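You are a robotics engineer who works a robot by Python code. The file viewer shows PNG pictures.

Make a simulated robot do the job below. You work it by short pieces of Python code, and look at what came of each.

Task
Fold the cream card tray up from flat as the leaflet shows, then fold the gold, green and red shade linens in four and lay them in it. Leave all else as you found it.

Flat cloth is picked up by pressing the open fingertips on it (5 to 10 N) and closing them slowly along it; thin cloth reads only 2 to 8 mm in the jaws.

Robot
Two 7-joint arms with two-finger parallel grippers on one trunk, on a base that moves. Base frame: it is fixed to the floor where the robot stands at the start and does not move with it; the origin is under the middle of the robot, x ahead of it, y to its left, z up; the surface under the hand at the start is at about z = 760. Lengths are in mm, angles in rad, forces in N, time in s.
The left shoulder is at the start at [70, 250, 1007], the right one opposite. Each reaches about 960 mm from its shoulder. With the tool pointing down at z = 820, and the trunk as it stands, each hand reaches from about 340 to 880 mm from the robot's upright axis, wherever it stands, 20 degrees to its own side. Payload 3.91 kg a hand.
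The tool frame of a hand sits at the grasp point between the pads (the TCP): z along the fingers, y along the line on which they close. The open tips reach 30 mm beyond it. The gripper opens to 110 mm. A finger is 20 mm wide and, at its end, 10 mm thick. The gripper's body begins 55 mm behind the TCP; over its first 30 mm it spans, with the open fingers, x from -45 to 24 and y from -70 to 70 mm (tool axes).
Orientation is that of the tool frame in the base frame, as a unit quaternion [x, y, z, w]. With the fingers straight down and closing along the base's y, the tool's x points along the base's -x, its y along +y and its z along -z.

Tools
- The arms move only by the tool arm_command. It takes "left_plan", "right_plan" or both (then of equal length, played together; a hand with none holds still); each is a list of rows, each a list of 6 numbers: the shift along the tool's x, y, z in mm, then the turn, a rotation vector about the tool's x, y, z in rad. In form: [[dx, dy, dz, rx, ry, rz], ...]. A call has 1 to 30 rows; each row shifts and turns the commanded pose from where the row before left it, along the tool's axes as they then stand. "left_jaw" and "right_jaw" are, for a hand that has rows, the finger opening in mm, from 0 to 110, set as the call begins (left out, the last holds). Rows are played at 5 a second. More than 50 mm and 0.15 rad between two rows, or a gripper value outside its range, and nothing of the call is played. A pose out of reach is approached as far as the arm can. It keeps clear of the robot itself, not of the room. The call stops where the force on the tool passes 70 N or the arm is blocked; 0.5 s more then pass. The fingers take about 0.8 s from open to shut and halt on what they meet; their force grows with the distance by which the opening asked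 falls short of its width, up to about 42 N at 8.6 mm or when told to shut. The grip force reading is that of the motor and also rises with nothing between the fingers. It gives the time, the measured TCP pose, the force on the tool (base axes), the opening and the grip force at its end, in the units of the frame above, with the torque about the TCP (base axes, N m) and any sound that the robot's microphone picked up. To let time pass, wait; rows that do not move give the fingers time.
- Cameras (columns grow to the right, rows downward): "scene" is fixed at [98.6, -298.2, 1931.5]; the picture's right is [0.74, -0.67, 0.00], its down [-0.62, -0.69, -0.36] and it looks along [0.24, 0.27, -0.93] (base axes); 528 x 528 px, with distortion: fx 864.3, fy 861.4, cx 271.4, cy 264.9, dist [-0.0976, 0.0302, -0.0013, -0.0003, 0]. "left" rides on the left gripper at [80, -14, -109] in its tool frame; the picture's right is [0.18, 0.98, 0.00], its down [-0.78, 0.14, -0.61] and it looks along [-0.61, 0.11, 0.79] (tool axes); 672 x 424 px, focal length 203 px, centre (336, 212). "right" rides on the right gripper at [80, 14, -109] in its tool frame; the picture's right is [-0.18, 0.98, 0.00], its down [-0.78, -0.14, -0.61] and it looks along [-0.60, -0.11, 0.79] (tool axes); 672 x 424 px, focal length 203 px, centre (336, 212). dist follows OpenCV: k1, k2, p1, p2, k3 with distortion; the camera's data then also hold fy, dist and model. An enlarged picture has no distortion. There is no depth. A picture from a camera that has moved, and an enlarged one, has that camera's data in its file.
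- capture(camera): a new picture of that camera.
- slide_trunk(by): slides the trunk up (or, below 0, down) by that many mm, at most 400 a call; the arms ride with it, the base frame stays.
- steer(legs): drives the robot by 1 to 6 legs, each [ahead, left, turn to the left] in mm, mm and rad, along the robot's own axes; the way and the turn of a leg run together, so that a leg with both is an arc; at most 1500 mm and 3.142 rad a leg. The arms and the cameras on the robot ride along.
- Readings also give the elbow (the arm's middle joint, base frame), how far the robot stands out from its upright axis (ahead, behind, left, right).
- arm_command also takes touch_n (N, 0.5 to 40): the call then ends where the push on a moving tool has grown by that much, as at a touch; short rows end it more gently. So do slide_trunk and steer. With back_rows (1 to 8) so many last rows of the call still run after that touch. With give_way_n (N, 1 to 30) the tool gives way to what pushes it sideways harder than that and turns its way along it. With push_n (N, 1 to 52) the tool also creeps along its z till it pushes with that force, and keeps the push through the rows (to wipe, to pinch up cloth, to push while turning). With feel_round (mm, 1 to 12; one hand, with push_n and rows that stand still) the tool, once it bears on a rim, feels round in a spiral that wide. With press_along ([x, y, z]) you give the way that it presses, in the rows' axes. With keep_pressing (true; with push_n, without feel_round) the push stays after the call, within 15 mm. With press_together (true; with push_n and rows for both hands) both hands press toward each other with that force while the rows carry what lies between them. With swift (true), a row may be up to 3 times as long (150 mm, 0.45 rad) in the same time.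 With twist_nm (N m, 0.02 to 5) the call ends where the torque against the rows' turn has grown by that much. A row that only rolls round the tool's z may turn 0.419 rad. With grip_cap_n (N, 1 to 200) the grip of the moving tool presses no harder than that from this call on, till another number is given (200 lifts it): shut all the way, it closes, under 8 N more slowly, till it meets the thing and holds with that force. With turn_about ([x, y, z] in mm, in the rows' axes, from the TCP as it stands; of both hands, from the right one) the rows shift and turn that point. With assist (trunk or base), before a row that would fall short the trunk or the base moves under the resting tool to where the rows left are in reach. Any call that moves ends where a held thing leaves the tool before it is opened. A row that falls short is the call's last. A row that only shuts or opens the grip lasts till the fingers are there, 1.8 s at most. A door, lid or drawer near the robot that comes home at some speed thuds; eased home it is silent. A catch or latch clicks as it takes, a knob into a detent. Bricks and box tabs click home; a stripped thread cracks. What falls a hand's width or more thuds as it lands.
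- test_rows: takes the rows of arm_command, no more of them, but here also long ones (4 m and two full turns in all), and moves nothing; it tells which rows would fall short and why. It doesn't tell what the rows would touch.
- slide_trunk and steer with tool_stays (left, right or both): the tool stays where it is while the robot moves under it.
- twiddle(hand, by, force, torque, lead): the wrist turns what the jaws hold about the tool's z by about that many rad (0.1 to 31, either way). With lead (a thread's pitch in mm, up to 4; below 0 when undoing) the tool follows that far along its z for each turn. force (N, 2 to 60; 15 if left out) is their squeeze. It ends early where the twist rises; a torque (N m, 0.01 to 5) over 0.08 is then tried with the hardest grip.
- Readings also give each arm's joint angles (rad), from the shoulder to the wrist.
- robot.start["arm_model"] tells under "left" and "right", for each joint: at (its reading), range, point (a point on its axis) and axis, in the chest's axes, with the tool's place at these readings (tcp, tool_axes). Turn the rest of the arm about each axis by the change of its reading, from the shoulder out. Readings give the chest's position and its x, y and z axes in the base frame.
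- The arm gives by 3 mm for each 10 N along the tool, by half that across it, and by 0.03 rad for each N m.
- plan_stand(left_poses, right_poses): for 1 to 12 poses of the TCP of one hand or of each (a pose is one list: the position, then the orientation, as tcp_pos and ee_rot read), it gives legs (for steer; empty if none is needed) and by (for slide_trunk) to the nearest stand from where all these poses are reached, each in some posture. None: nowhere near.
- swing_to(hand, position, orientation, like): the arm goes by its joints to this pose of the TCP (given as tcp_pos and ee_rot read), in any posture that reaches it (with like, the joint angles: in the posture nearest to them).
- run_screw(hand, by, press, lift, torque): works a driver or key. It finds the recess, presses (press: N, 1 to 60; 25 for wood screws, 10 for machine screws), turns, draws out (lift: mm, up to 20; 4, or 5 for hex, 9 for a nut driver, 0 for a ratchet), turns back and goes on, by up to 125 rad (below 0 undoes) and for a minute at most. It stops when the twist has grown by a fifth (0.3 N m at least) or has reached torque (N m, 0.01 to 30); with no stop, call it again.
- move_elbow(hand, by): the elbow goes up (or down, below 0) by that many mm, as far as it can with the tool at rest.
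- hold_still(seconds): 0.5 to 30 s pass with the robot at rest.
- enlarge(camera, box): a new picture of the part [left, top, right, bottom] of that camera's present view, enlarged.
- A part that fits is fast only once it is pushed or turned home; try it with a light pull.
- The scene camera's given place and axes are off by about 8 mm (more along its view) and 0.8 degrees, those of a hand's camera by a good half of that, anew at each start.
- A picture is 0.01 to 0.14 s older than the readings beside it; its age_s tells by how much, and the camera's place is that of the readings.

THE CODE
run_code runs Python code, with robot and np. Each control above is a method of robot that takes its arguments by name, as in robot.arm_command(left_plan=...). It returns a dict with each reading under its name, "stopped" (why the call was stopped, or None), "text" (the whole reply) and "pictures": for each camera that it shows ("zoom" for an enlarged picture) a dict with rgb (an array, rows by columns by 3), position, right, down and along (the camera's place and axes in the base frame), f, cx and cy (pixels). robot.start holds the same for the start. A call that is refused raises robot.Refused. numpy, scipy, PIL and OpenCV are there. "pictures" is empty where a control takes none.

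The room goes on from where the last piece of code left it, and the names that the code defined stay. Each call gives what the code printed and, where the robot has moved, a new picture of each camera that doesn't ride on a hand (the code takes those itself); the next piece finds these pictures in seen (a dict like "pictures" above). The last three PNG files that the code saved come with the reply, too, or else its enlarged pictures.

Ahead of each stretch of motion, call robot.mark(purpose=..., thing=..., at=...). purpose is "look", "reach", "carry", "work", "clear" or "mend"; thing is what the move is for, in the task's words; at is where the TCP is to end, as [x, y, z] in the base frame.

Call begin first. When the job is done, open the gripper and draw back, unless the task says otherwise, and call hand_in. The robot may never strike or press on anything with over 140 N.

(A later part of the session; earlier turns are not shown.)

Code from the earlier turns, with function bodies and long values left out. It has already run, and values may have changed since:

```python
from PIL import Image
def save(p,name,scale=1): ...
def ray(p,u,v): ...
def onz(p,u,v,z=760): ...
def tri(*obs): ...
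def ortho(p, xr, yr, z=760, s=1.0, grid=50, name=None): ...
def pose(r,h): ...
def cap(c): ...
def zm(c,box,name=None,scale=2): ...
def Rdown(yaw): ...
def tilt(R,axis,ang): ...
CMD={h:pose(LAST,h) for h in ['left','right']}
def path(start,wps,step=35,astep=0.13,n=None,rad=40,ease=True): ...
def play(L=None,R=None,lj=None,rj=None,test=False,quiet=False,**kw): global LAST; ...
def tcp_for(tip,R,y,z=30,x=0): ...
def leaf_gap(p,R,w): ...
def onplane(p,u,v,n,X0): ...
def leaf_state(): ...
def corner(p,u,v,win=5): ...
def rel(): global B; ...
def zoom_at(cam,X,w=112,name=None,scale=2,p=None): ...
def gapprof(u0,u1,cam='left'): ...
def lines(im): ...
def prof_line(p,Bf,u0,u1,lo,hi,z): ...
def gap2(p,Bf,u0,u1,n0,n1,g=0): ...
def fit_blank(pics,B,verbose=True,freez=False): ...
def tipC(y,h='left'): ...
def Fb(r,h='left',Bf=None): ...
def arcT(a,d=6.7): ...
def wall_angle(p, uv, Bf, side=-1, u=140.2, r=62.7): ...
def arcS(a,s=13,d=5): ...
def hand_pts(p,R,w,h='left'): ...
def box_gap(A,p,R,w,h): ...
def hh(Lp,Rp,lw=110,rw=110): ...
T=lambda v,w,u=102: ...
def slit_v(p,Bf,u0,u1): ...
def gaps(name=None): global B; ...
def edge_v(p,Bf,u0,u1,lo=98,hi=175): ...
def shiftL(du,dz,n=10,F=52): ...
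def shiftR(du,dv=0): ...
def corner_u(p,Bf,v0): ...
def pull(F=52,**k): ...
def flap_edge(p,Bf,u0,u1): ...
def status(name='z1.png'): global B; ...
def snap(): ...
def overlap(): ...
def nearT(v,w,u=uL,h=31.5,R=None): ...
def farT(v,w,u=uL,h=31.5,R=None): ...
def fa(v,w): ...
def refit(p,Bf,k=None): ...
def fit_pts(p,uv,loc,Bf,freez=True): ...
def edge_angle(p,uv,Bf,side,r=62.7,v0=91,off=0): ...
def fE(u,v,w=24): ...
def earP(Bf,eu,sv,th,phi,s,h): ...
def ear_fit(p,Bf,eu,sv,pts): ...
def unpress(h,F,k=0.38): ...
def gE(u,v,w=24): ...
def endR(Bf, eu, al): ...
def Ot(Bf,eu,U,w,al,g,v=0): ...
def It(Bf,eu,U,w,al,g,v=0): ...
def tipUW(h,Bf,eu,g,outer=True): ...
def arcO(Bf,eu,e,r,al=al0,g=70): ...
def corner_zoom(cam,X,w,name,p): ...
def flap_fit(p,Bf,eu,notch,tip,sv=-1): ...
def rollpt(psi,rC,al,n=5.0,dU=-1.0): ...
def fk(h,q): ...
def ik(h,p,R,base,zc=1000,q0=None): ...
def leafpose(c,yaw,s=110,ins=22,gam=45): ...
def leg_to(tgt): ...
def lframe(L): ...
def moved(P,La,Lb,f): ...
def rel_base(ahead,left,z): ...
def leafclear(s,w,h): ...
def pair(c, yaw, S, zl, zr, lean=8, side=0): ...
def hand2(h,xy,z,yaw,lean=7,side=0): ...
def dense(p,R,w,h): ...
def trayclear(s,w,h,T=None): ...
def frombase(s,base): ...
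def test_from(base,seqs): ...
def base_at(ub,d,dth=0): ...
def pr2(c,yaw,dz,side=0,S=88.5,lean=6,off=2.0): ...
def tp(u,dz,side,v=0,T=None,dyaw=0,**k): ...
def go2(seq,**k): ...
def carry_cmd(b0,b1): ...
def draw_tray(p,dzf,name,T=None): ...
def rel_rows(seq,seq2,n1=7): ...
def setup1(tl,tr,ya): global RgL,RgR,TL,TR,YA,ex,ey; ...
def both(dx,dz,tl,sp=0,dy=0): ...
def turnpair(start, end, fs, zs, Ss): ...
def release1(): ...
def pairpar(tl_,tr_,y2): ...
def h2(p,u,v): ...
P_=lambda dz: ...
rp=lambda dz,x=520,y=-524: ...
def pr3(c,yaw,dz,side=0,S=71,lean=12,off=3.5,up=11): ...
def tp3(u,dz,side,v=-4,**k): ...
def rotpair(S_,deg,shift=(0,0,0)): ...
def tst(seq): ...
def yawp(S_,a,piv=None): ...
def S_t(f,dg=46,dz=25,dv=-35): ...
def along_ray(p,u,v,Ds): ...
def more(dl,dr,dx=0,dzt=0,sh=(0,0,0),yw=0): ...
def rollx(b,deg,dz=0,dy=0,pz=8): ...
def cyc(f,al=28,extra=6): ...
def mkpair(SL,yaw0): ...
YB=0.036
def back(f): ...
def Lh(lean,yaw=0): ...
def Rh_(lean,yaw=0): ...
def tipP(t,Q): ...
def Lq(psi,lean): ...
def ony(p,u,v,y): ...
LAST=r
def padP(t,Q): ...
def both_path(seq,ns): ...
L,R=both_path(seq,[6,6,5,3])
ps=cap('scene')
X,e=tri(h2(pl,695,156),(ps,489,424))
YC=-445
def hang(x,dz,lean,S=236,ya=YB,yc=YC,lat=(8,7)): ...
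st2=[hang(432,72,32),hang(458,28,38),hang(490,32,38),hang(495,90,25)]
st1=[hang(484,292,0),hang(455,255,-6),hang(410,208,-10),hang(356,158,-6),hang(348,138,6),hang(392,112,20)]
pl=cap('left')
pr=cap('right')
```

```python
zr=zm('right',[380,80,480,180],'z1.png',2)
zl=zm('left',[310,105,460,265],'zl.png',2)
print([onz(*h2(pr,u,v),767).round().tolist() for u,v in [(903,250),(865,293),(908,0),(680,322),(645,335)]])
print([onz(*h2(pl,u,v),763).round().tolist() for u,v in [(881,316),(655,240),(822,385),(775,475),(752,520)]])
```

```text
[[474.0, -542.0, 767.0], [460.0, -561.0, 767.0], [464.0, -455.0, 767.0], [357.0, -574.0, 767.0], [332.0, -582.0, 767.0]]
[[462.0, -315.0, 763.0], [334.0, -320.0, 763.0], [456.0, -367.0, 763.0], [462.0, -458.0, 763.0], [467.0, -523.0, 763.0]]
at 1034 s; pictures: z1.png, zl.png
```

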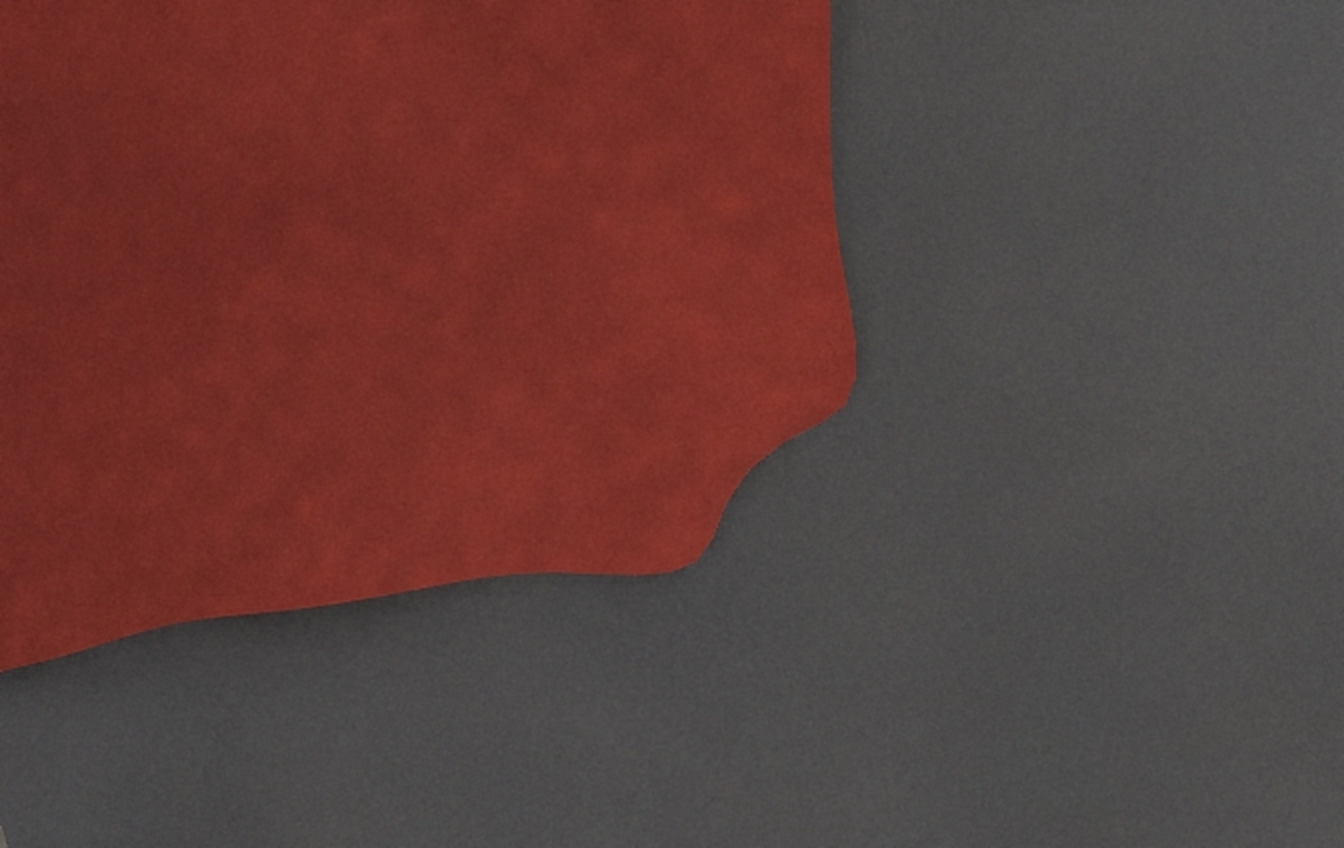

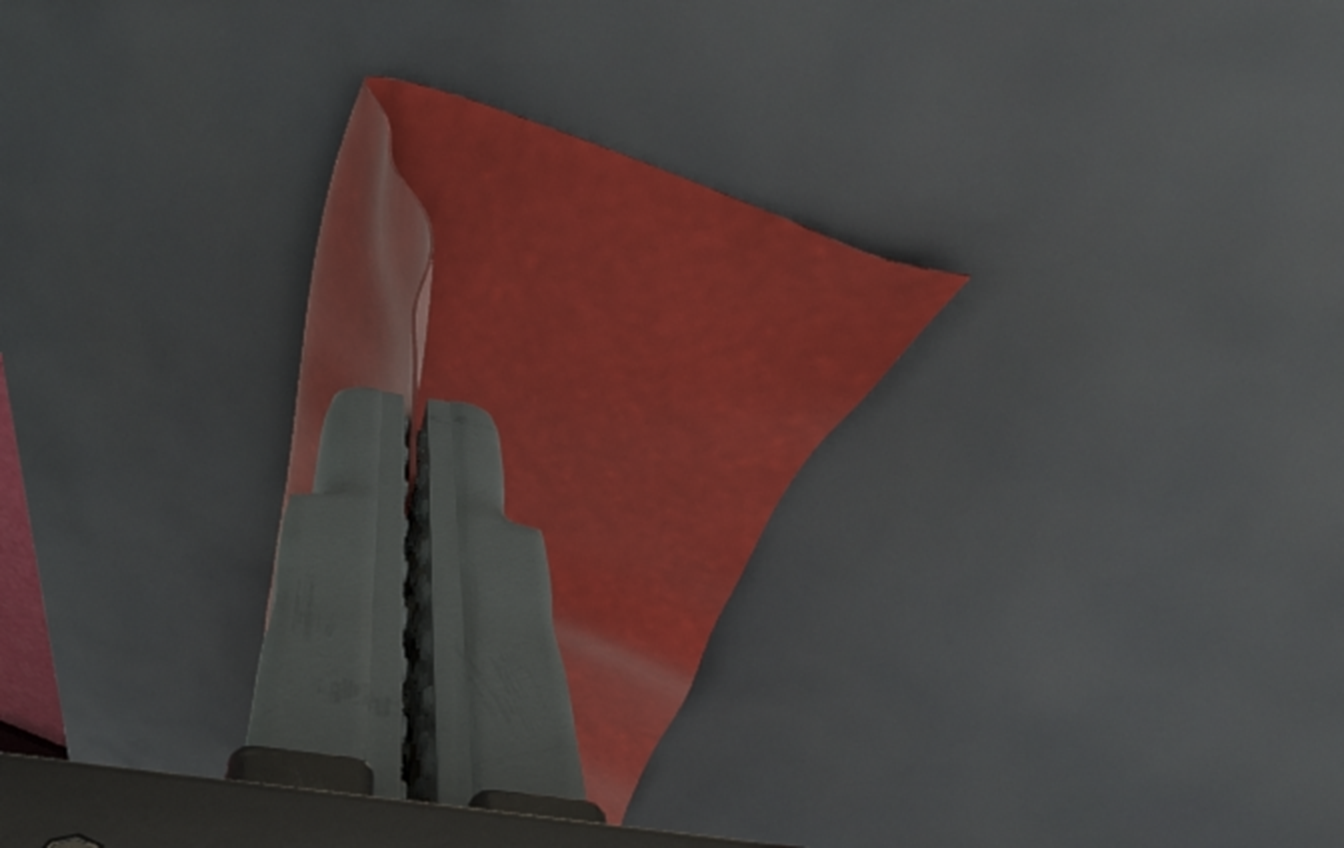

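```python
stA=[hang(372,160,4),hang(345,240,-2),hang(322,292,0)]
stB=[hang(322,282,0),hang(354,254,6),hang(398,207,10),hang(450,158,6),hang(458,138,-6),hang(414,112,-20)]
print(tst(stA+stB+[hang(372,70,-32),hang(345,26,-38),hang(310,30,-38)]))
robot.mark(purpose='mend',thing='red linen: free its tucked corner',at=[float(x) for x in stA[-1][1][0]])
r=go2(stA,step=24,rad=20,quiet=True)
robot.hold_still(seconds=0.6)
zr=zm('right',[280,60,420,200],'z0.png',1)
robot.mark(purpose='work',thing='red linen: first fold',at=[float(x) for x in stB[-1][1][0]])
r=go2(stB,step=20,rad=20)
pl=cap('left'); pr=cap('right'); save(pl,'l.png',2); save(pr,'r.png',2)
```

```text
(20, 'every row is in reach')
t 1041.0 stopped None
  left pos [404.4, -325.6, 888.5] F [0.3, -0.9, 0.0] T [0.12, 0.05, 0.06] w 1.8 gf 21.5 q [2.019, 0.574, -1.97, 1.881, 1.587, -1.082, -0.295]
  right pos [412.8, -565.0, 893.5] F [-0.6, 0.1, -1.3] T [0.01, -0.1, -0.01] w 1.8 gf 20.9 q [2.204, 0.597, -2.204, 1.915, -1.445, 0.941, -0.377]
  {"left joints allow a turn about the tool's z of": [2.618, -3.491], "right joints allow a turn about the tool's z of": [3.491, -2.618]}
  err left [-0.2  -0.43  0.24] 0.0047
  err right [-0.42 -0.07  0.81] 0.002
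at 1041 s; pictures: scene, z0.png, l.png, r.png
```

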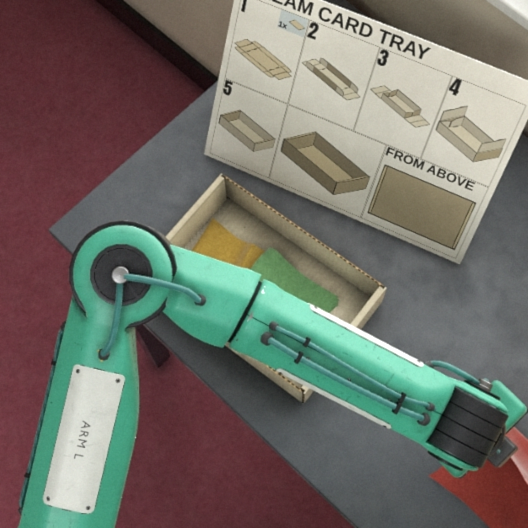

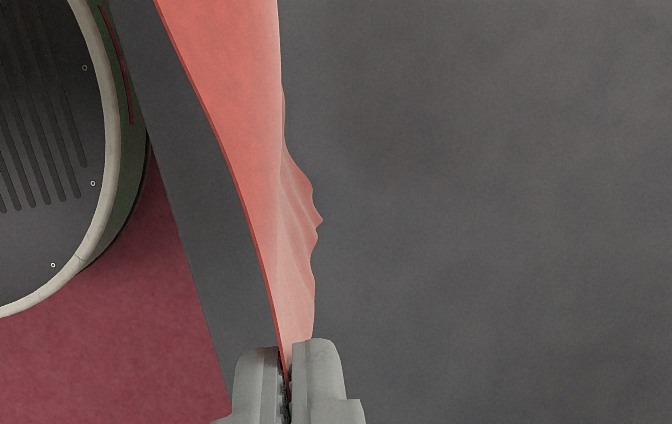

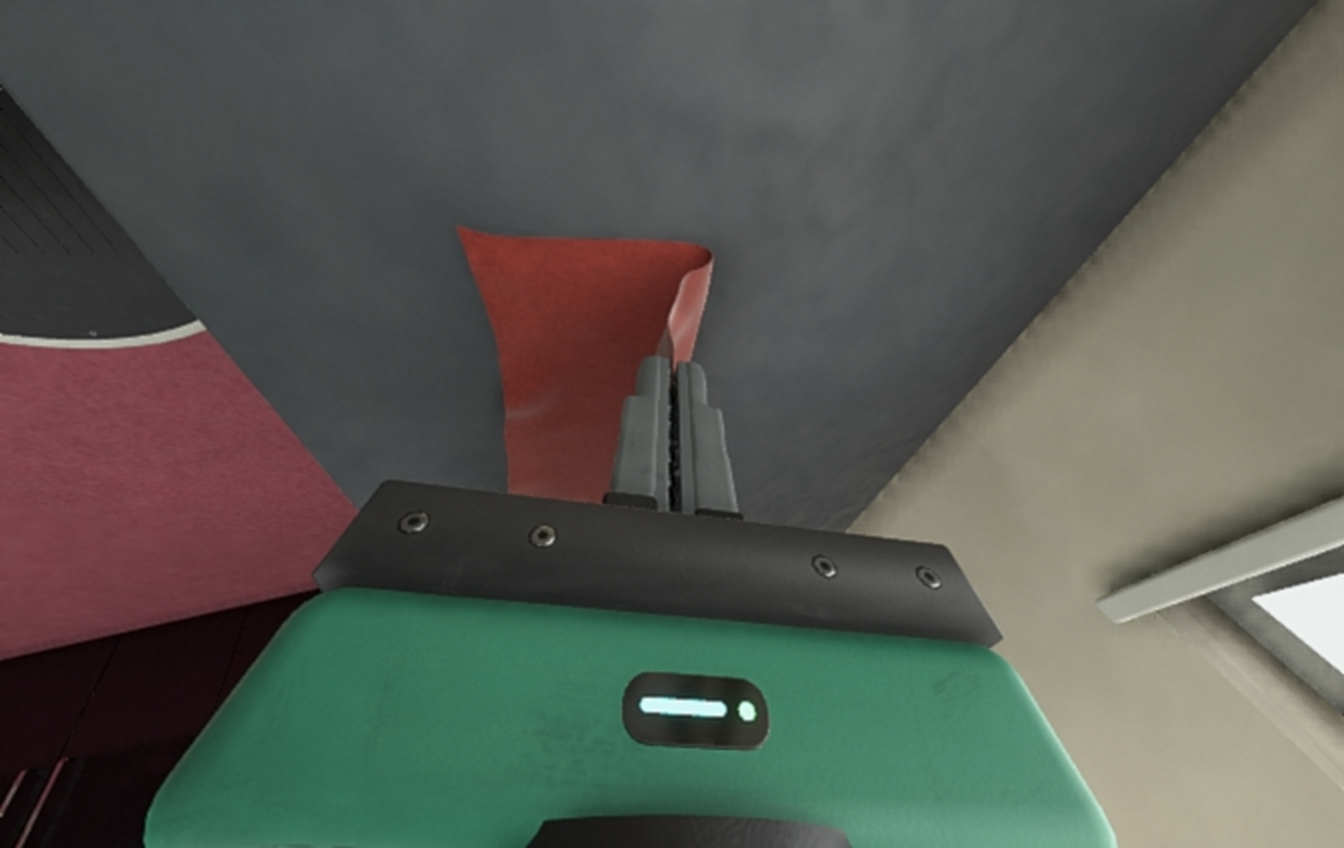

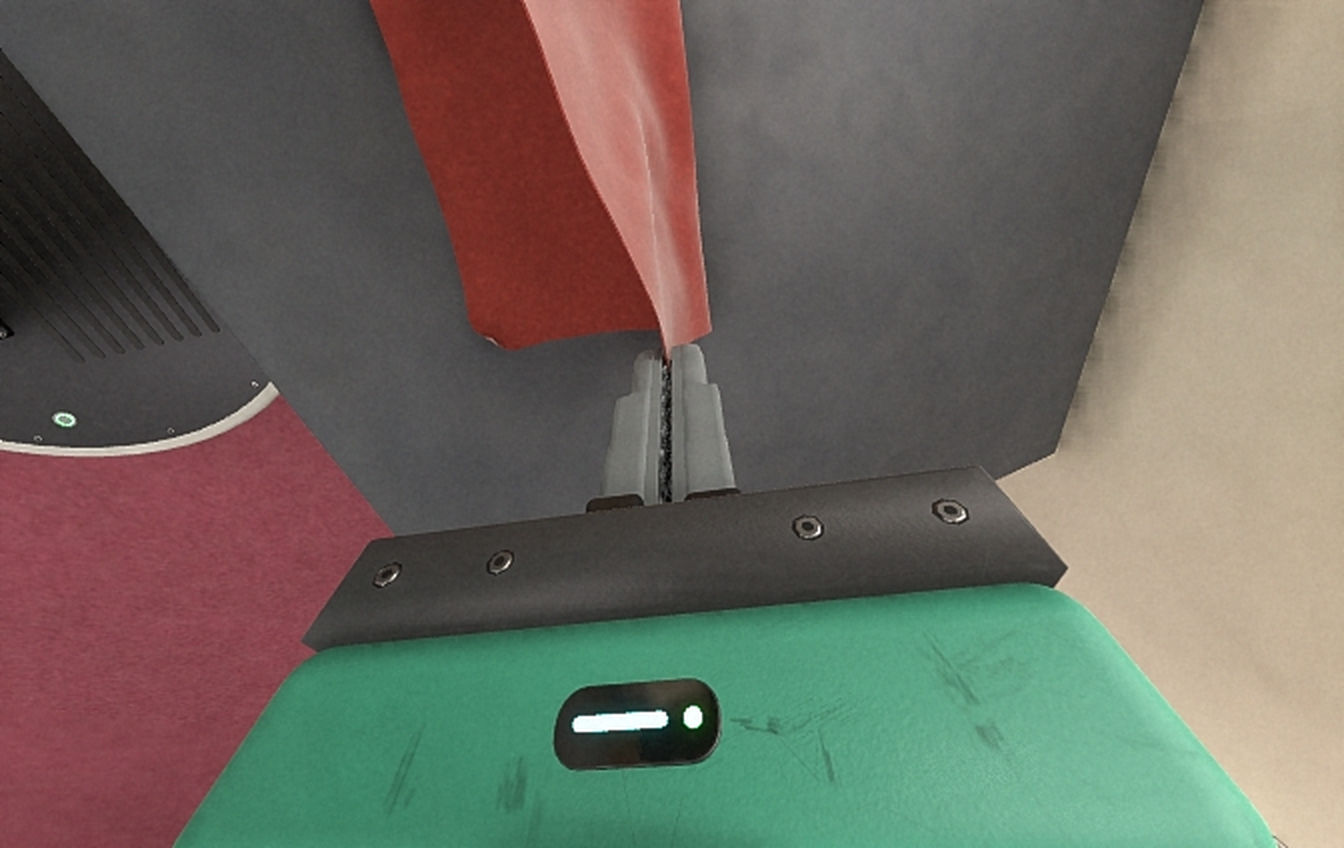

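```python
zr=zm('right',[215,135,285,195],'z1.png',2); zr1=zr; pr1=pr; pl1=pl
print('R',[onz(*h2(pr,u,v),767.5).round().tolist() for u,v in [(470,322),(505,349),(560,339),(640,330),(372,0),(440,215),(711,330)]])
print('L',[onz(*h2(pl,u,v),763).round().tolist() for u,v in [(456,225),(500,236),(680,242),(713,255),(490,310),(505,410),(508,490)]])
print(CMD['left'][0]+CMD['left'][1]@[0,0,15],CMD['right'][0]+CMD['right'][1]@[0,0,15])
zl=zm('left',[300,110,380,230],'zl.png',2)
```

```text
R [[344.0, -546.0, 768.0], [356.0, -564.0, 768.0], [386.0, -565.0, 768.0], [433.0, -571.0, 768.0], [355.0, -423.0, 768.0], [349.0, -496.0, 768.0], [479.0, -582.0, 768.0]]
L [[339.0, -314.0, 763.0], [357.0, -317.0, 763.0], [449.0, -314.0, 763.0], [471.0, -320.0, 763.0], [348.0, -357.0, 763.0], [350.0, -433.0, 763.0], [345.0, -524.0, 763.0]]
[ 409.75 -327.08  874.3 ] [ 418.25 -562.92  878.7 ]
at 1041 s; pictures: z1.png, zl.png
```

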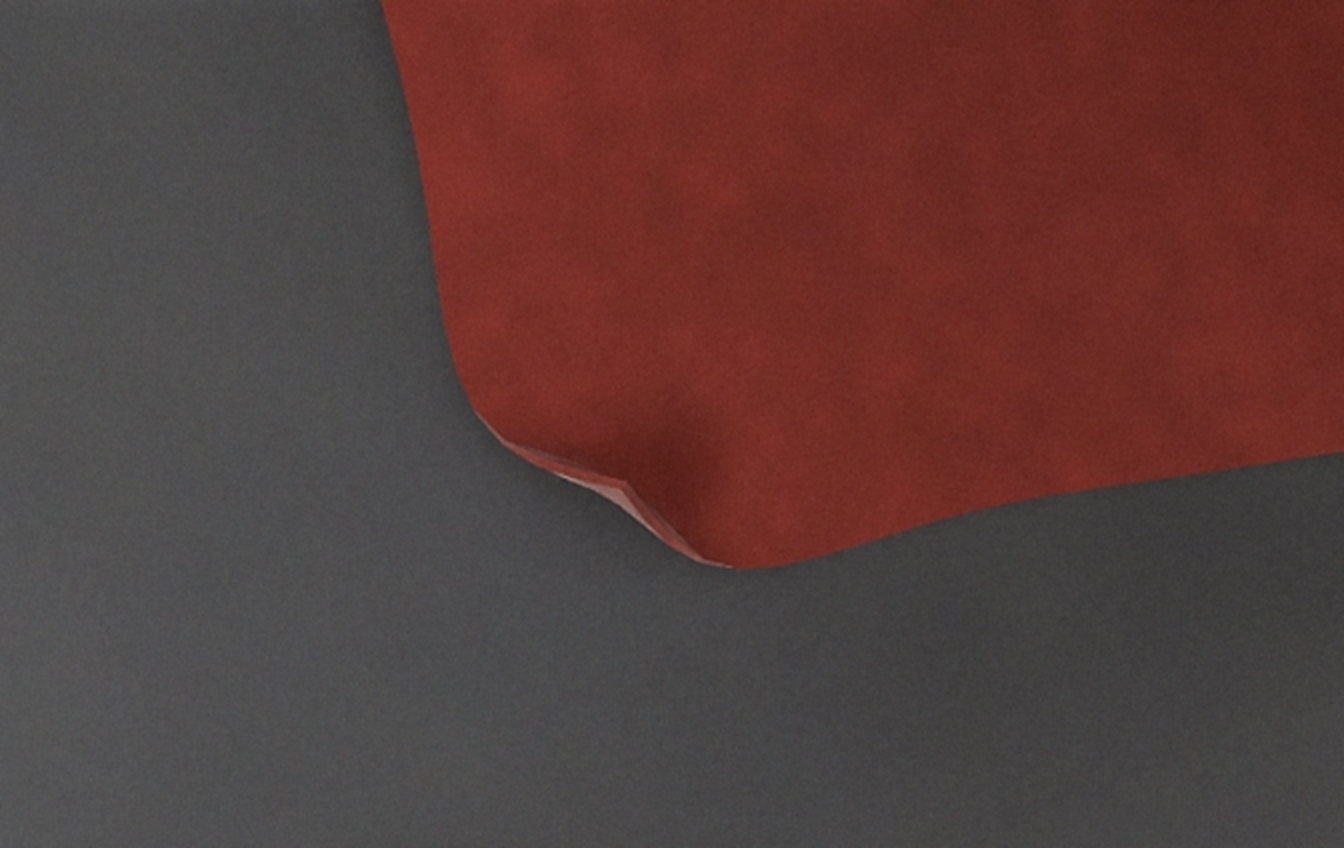

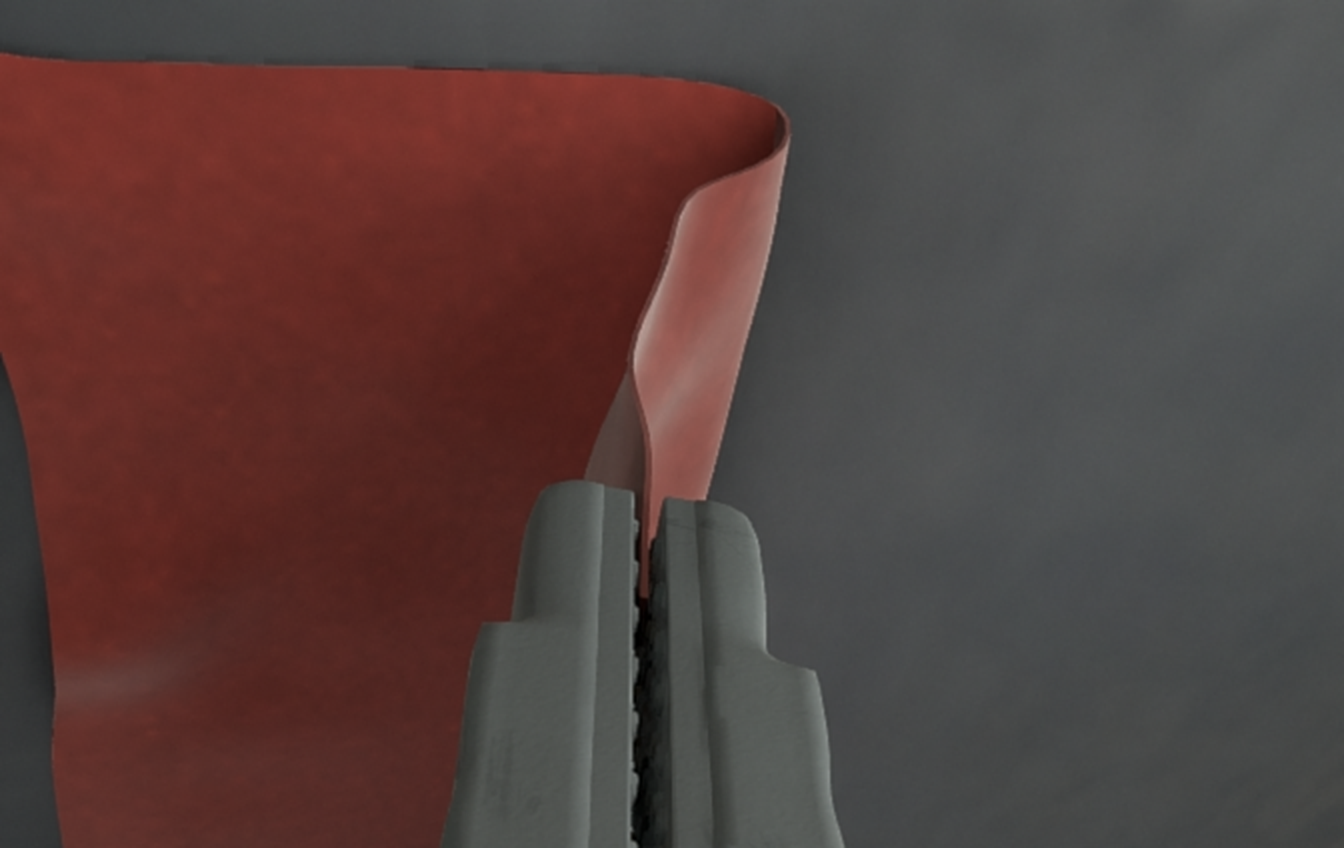

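```python
def hang2(x,dz,lean,dzl=0): 
    a,b=hang(x,dz,lean,S=232,ya=0.0,yc=-443.5,lat=(5,2)); return (a[0]+[0,0,dzl],a[1]),b
stC=[hang2(392,72,-32),hang2(376,34,-38),hang2(355,26.5,-38,1)]
def low(s,w,h): 
    P=hand_pts(*s,w,h); i=P[:,2].argmin(); return (P[i]-[0,0,766.7 if h=='right' else 762.3]).round(1)
for a,b in stC: print(low(a,2,'left'),low(b,2,'right'),low(b,18,'right'))
print(tst(stC))
r=go2(stC,step=18,rad=12)
pl=cap('left'); pr=cap('right'); 
zl=zm('left',[250,110,450,260],'zl.png',2); zr=zm('right',[240,90,440,260],'z1.png',2)
```

```text
[ 391.4 -318.8   54.1] [ 391.1 -569.    54.5] [ 384.3 -569.    50.3]
[ 377.2 -318.8   16.2] [ 376.9 -569.    16.5] [ 370.6 -569.    11.6]
[ 356.2 -318.8    9.7] [ 355.9 -569.     9. ] [ 349.6 -569.     4.1]
(5, 'every row is in reach')
t 1043.2 stopped None
  left pos [345.4, -326.0, 802.5] F [0.3, -0.9, 0.3] T [0.1, 0.07, 0.09] w 1.8 gf 21.0 q [1.913, 0.571, -2.115, 2.208, 0.853, -1.101, 0.262]
  right pos [345.7, -560.0, 805.7] F [-0.8, 0.2, -1.3] T [-0.02, -0.17, -0.01] w 1.8 gf 21.4 q [2.018, 0.579, -2.231, 2.257, -2.272, 1.126, 0.36]
  {"left joints allow a turn about the tool's z of": [3.665, -4.363], "right joints allow a turn about the tool's z of": [3.665, -3.665]}
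  err left [-0.4   0.19  0.92] 0.0042
  err right [-0.07  0.02  0.69] 0.0038
at 1043 s; pictures: scene, zl.png, z1.png
```

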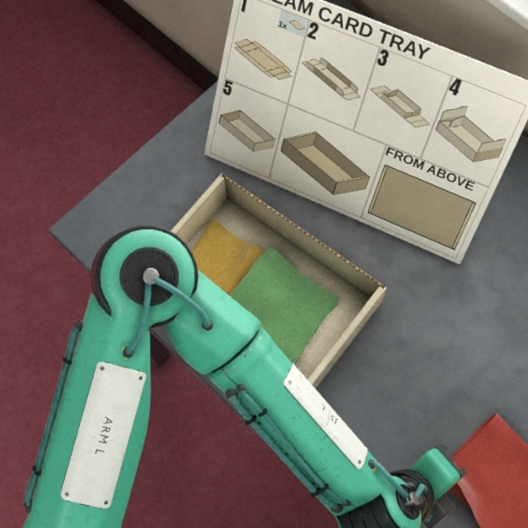

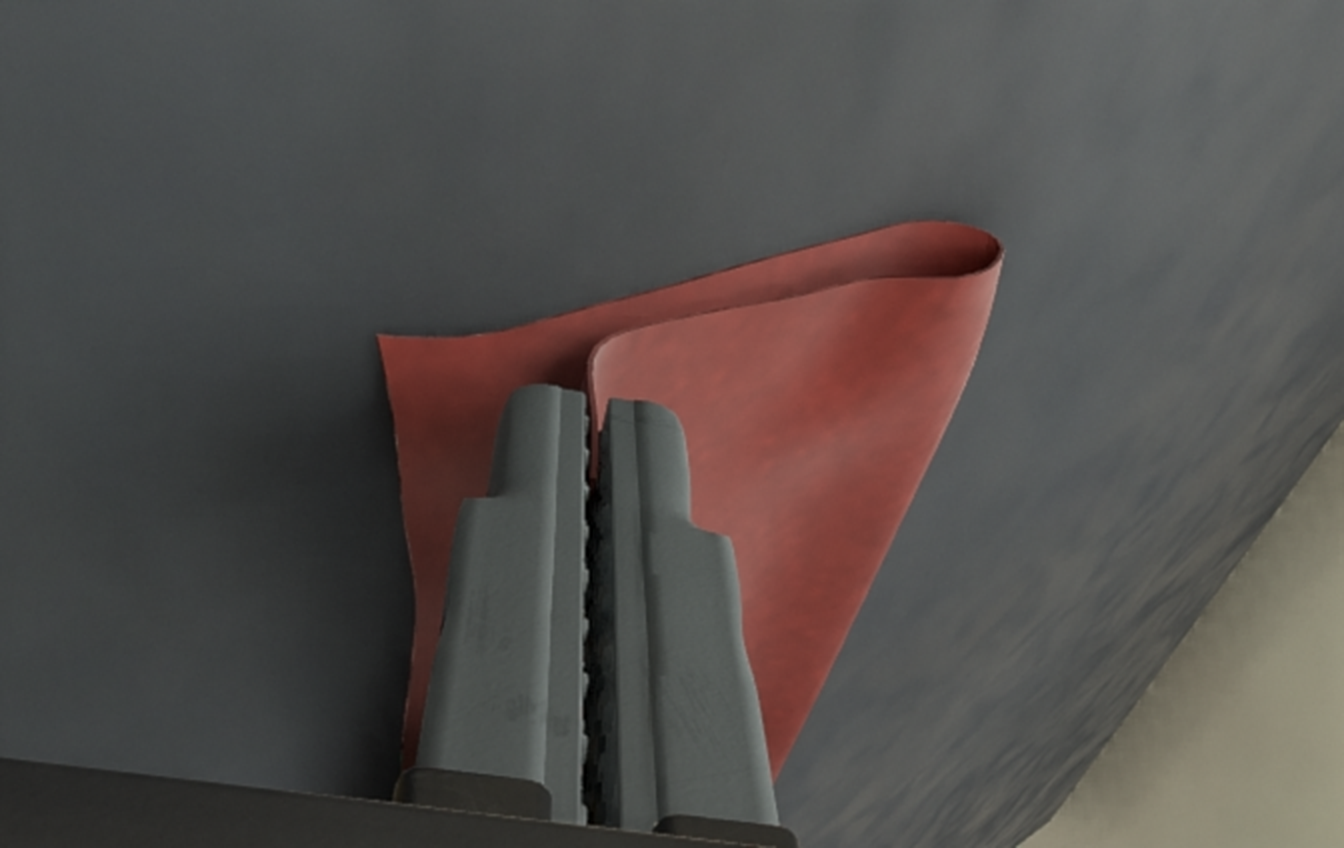

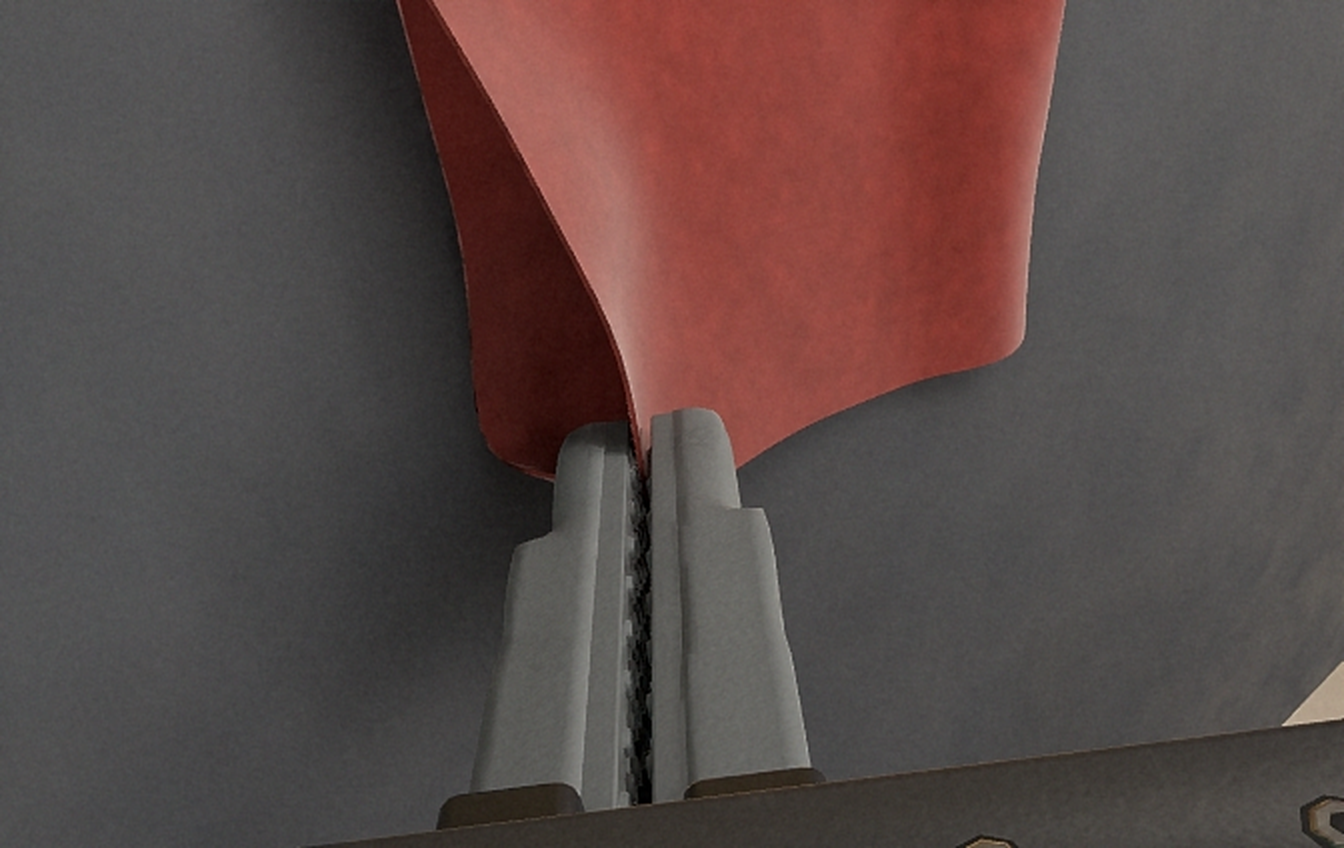

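```python
X,e=tri(h2(zl,378,335),h2(pl1,456,225)); print('bottom-left corner',X.round(1),e)
print('bottom side',[onz(*h2(zl,u,v),762.5).round().tolist() for u,v in [(378,335),(480,335),(600,305),(740,268),(860,235),(920,222)]])
for z in (764,768,772): print('top side',z,[onz(*h2(zl,u,v),z).round().tolist() for u,v in [(600,345),(660,324),(760,303),(860,280),(960,275)]])
pL,QL=pose(LAST,'left'); o_,d=ray(*h2(zl,593,482)); t=((pL-o_)@QL[:,1])/(d@QL[:,1]); print('vertex ray',[(QL.T@(o_+d*s-pL)).round().tolist() for s in (135,142,150)])
print('R bottom hem',[onz(*h2(zr,u,v),767).round().tolist() for u,v in [(398,0),(455,215),(475,400),(495,457),(552,480)]])
for z in (770,776,782): print('R top hem',z,[onz(*h2(zr,u,v),z).round().tolist() for u,v in [(432,0),(520,150),(600,300)]],'side',[onz(*h2(zr,u,v),z).round().tolist() for u,v in [(740,468),(800,432),(920,380),(1015,352)]])
print('L bottom hem',[onz(*h2(zl,u,v),762.5).round().tolist() for u,v in [(400,480),(414,600),(404,765)]])
```

```text
bottom-left corner [ 338.9 -313.2  762.8] [0.6, 0.6]
bottom side [[339.0, -313.0, 762.0], [355.0, -316.0, 762.0], [376.0, -316.0, 762.0], [404.0, -315.0, 762.0], [432.0, -314.0, 762.0], [449.0, -314.0, 762.0]]
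top side 764 [[376.0, -322.0, 764.0], [388.0, -321.0, 764.0], [410.0, -321.0, 764.0], [435.0, -322.0, 764.0], [467.0, -327.0, 764.0]]
top side 768 [[372.0, -319.0, 768.0], [384.0, -317.0, 768.0], [405.0, -318.0, 768.0], [429.0, -319.0, 768.0], [460.0, -323.0, 768.0]]
top side 772 [[369.0, -315.0, 772.0], [379.0, -314.0, 772.0], [400.0, -315.0, 772.0], [423.0, -315.0, 772.0], [452.0, -320.0, 772.0]]
vertex ray [[12.0, -1.0, 5.0], [9.0, -0.0, 11.0], [4.0, 1.0, 18.0]]
R bottom hem [[351.0, -491.0, 767.0], [350.0, -517.0, 767.0], [345.0, -542.0, 767.0], [346.0, -551.0, 767.0], [354.0, -559.0, 767.0]]
R top hem 770 [[354.0, -492.0, 770.0], [361.0, -511.0, 770.0], [368.0, -534.0, 770.0]] side [[390.0, -573.0, 770.0], [405.0, -573.0, 770.0], [439.0, -576.0, 770.0], [470.0, -582.0, 770.0]]
R top hem 776 [[351.0, -492.0, 776.0], [357.0, -510.0, 776.0], [364.0, -532.0, 776.0]] side [[385.0, -569.0, 776.0], [400.0, -569.0, 776.0], [432.0, -572.0, 776.0], [461.0, -578.0, 776.0]]
R top hem 782 [[348.0, -491.0, 782.0], [354.0, -508.0, 782.0], [361.0, -530.0, 782.0]] side [[380.0, -565.0, 782.0], [394.0, -565.0, 782.0], [425.0, -567.0, 782.0], [453.0, -573.0, 782.0]]
L bottom hem [[344.0, -338.0, 762.0], [349.0, -365.0, 762.0], [350.0, -409.0, 762.0]]
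at 1043 s; pictures: none, as the robot has not moved
```

```python
import linecache
ks=sorted([k for k in linecache.cache if k.startswith('code')],key=lambda s:int(s[4:]))
print(ks[-1],len(ks))
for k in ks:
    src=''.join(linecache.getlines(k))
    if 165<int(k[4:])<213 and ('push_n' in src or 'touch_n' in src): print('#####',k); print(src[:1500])
```

```text
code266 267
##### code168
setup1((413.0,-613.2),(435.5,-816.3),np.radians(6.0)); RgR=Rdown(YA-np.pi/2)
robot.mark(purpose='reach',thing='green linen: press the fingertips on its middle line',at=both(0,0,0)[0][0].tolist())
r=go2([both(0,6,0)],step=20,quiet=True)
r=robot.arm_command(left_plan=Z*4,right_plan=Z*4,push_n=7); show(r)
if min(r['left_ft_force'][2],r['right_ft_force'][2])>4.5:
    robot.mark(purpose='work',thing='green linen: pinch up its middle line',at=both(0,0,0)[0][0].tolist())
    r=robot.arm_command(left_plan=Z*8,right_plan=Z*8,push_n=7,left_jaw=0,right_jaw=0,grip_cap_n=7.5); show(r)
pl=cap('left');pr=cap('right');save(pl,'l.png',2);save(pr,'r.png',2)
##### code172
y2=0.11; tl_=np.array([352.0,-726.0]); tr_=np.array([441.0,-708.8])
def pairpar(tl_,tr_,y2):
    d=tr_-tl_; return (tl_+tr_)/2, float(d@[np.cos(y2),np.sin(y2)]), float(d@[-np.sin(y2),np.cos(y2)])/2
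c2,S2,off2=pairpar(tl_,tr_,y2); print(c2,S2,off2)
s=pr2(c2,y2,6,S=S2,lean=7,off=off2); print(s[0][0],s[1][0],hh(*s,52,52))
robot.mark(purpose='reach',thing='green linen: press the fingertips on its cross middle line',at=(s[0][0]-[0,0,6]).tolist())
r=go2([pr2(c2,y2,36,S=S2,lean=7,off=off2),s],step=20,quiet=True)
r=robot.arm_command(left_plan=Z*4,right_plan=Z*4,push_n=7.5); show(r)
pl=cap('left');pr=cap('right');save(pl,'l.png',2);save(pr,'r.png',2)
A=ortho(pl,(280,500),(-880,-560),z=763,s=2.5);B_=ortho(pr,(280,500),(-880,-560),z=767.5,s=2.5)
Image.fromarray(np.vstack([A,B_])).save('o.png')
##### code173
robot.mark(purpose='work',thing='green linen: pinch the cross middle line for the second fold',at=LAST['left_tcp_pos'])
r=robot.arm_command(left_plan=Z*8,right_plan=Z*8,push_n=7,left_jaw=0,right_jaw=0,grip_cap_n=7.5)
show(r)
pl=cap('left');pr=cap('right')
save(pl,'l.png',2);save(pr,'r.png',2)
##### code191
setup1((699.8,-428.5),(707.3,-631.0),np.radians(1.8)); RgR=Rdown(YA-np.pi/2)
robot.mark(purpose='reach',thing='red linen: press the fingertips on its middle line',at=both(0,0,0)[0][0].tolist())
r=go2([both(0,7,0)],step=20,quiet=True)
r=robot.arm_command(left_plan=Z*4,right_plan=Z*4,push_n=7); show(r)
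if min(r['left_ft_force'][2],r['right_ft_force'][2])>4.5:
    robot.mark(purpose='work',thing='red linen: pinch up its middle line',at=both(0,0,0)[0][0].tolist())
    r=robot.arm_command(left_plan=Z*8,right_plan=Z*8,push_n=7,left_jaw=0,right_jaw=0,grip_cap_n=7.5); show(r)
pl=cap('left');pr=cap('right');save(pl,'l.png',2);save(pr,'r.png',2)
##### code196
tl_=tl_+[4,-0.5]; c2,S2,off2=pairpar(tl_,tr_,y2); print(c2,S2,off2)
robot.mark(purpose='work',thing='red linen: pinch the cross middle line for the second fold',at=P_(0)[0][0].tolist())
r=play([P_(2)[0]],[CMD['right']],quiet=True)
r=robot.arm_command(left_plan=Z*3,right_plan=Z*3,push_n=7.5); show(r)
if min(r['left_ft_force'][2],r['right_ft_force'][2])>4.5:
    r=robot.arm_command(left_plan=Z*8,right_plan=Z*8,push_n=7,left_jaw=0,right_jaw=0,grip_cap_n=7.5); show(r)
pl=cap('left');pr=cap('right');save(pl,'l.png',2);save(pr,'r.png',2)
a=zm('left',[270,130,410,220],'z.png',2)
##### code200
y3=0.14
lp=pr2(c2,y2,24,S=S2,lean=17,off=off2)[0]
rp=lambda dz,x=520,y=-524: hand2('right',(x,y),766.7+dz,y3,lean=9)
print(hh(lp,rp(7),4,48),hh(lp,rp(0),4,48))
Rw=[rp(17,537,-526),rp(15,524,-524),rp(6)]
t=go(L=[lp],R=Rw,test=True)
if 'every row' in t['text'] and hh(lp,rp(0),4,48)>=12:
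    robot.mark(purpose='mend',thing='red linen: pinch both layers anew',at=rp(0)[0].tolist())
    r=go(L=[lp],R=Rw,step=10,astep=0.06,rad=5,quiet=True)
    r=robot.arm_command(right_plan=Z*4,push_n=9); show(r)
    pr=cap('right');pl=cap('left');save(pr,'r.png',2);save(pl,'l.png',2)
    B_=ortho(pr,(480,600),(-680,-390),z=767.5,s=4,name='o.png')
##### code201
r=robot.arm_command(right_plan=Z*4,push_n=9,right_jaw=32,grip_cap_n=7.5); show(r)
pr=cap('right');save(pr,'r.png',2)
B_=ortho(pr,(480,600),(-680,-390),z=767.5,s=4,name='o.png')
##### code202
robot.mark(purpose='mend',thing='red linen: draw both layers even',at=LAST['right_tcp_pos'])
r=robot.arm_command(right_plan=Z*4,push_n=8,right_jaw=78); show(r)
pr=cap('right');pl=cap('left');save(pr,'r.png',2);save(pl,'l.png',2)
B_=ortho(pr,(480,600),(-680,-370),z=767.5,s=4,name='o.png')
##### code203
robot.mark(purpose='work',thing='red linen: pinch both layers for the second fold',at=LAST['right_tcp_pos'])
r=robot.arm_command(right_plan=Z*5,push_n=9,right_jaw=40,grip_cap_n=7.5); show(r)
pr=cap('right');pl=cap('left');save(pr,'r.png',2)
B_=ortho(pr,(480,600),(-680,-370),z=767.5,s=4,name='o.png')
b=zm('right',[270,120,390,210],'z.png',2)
at 1043 s; pictures: none, as the robot has not moved
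```

```python
def adj(s,dl,dr): return ((s[0][0]+dl,s[0][1]),(s[1][0]+dr,s[1][1]))
s0=adj(hang2(355,26.5,-38,0),[0,2,0],[-3,0,-1.3]); s1=adj(hang2(326,26.5,-38,1),[0,2,0],[-2,-3,-1.3]); s2=adj(hang2(312,46,-34),[0,2,0],[0,-3,0])
L=[s0[0]]*2+path(s0[0],[s1[0]],12,0.08,4,0,False)+path(s1[0],[s2[0]],12,0.08,2,0,False)
R=[s0[1]]*2+path(s0[1],[s1[1]],12,0.08,4,0,False)+path(s1[1],[s2[1]],12,0.08,2,0,False)
print(low(s0[0],18,'left'),low(s0[1],18,'right'),low(s1[1],18,'right'))
c2=np.array([402.,-442.]); end=pr2(c2,0.0,66,S=90,lean=7,off=3)
W=turnpair(s2,end,(0.22,0.5,0.8),(28,32,16),(215,186,144))
L2=path(s2[0],[a for a,b in W],35,0.13,16);R2=path(s2[1],[b for a,b in W],35,0.13,len(L2))
cl=[hh(a,b,52,52) for a,b in zip(L2,R2)]; print(len(L2),len(R2),cl,[int(hand_pts(*a,52,'left')[:,2].min()) for a in L2],[int(hand_pts(*a,52,'right')[:,2].min()) for a in R2])
t=play(L+L2,R+R2,test=True)
if min(cl)>=15 and 'every row' in t['text']:
    robot.mark(purpose='clear',thing='red linen: let go of the first fold',at=L[-1][0].tolist())
    r=play(L,R,lj=18,rj=18,quiet=True); print(r['stopped'],r['left_ft_force'],r['right_ft_force'])
    zr=zm('right',[280,110,460,260],'z1.png',2)
    robot.mark(purpose='reach',thing='red linen: its cross middle line',at=end[0][0].tolist())
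    r=play(L2,R2,lj=52,rj=52)
    pl=cap('left');pr=cap('right');save(pl,'l.png',2)
    A=ortho(pl,(300,500),(-600,-280),z=763,s=2.5);B_=ortho(pr,(300,500),(-600,-280),z=767.5,s=2.5)
    Image.fromarray(np.vstack([A,B_])).save('o.png')
```

```text
[ 349.9 -316.8    3.7] [ 346.6 -569.     2.8] [ 318.6 -572.     2.8]
16 16 [93, 80, 76, 75, 70, 59, 54, 54, 44, 36, 32, 31, 28, 24, 22, 21] [782, 793, 804, 812, 818, 823, 827, 830, 831, 832, 832, 832, 831, 829, 827, 827] [787, 799, 809, 818, 825, 830, 834, 836, 838, 839, 839, 839, 837, 835, 832, 831]
every row is in reach
None [0.2, -0.8, 0.1] [-0.8, 0.1, -1.4]
Traceback (most recent call last):
  File "code268", line 15, in <module>
    zr=zm('right',[280,110,460,260],'z1.png',2)
  File "code8", line 5, in zm
    def zm(c,box,name=None,scale=2): return cal(zoom(c,box,name,scale),c)
                                            ~~~^^^^^^^^^^^^^^^^^^^^^^^^^^
  File "code8", line 3, in cal
    def cal(p,c): return adj(p,CAL[c])
                         ~~~^^^^^^^^^^
TypeError: adj() missing 1 required positional argument: 'dr'
at 1045 s; pictures: scene, z1.png
```

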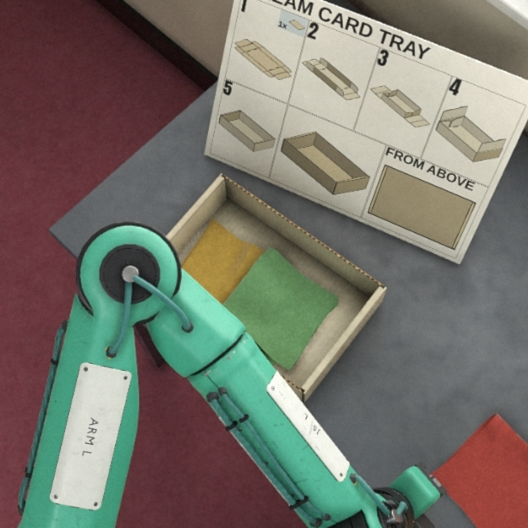

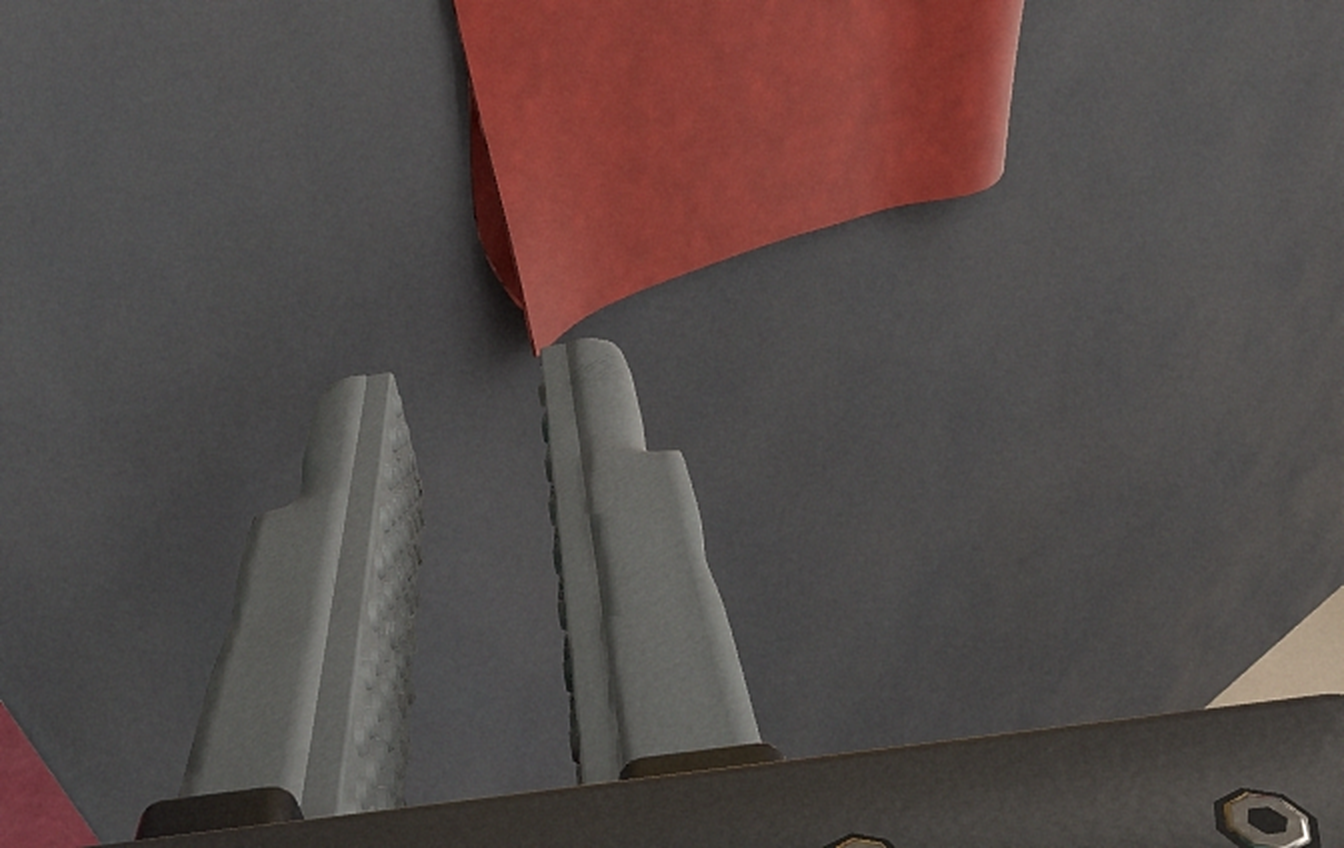

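```python
import re
for k in ks[:12]:
    src=''.join(linecache.getlines(k))
    m=re.search(r'^def adj\(.*?(?=^\S)',src,re.S|re.M)
    if m: print(k); print(m.group(0)); exec(m.group(0),globals())
zr=zm('right',[310,140,390,200],'z1.png',2)
zl=zm('left',[300,110,480,260],'zl.png',2)
```

```text
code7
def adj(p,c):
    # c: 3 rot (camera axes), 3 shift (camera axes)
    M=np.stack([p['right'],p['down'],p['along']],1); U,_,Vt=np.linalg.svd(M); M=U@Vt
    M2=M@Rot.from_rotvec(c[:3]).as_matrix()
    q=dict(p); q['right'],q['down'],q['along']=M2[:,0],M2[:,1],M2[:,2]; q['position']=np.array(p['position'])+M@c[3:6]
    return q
at 1045 s; pictures: z1.png, zl.png
```

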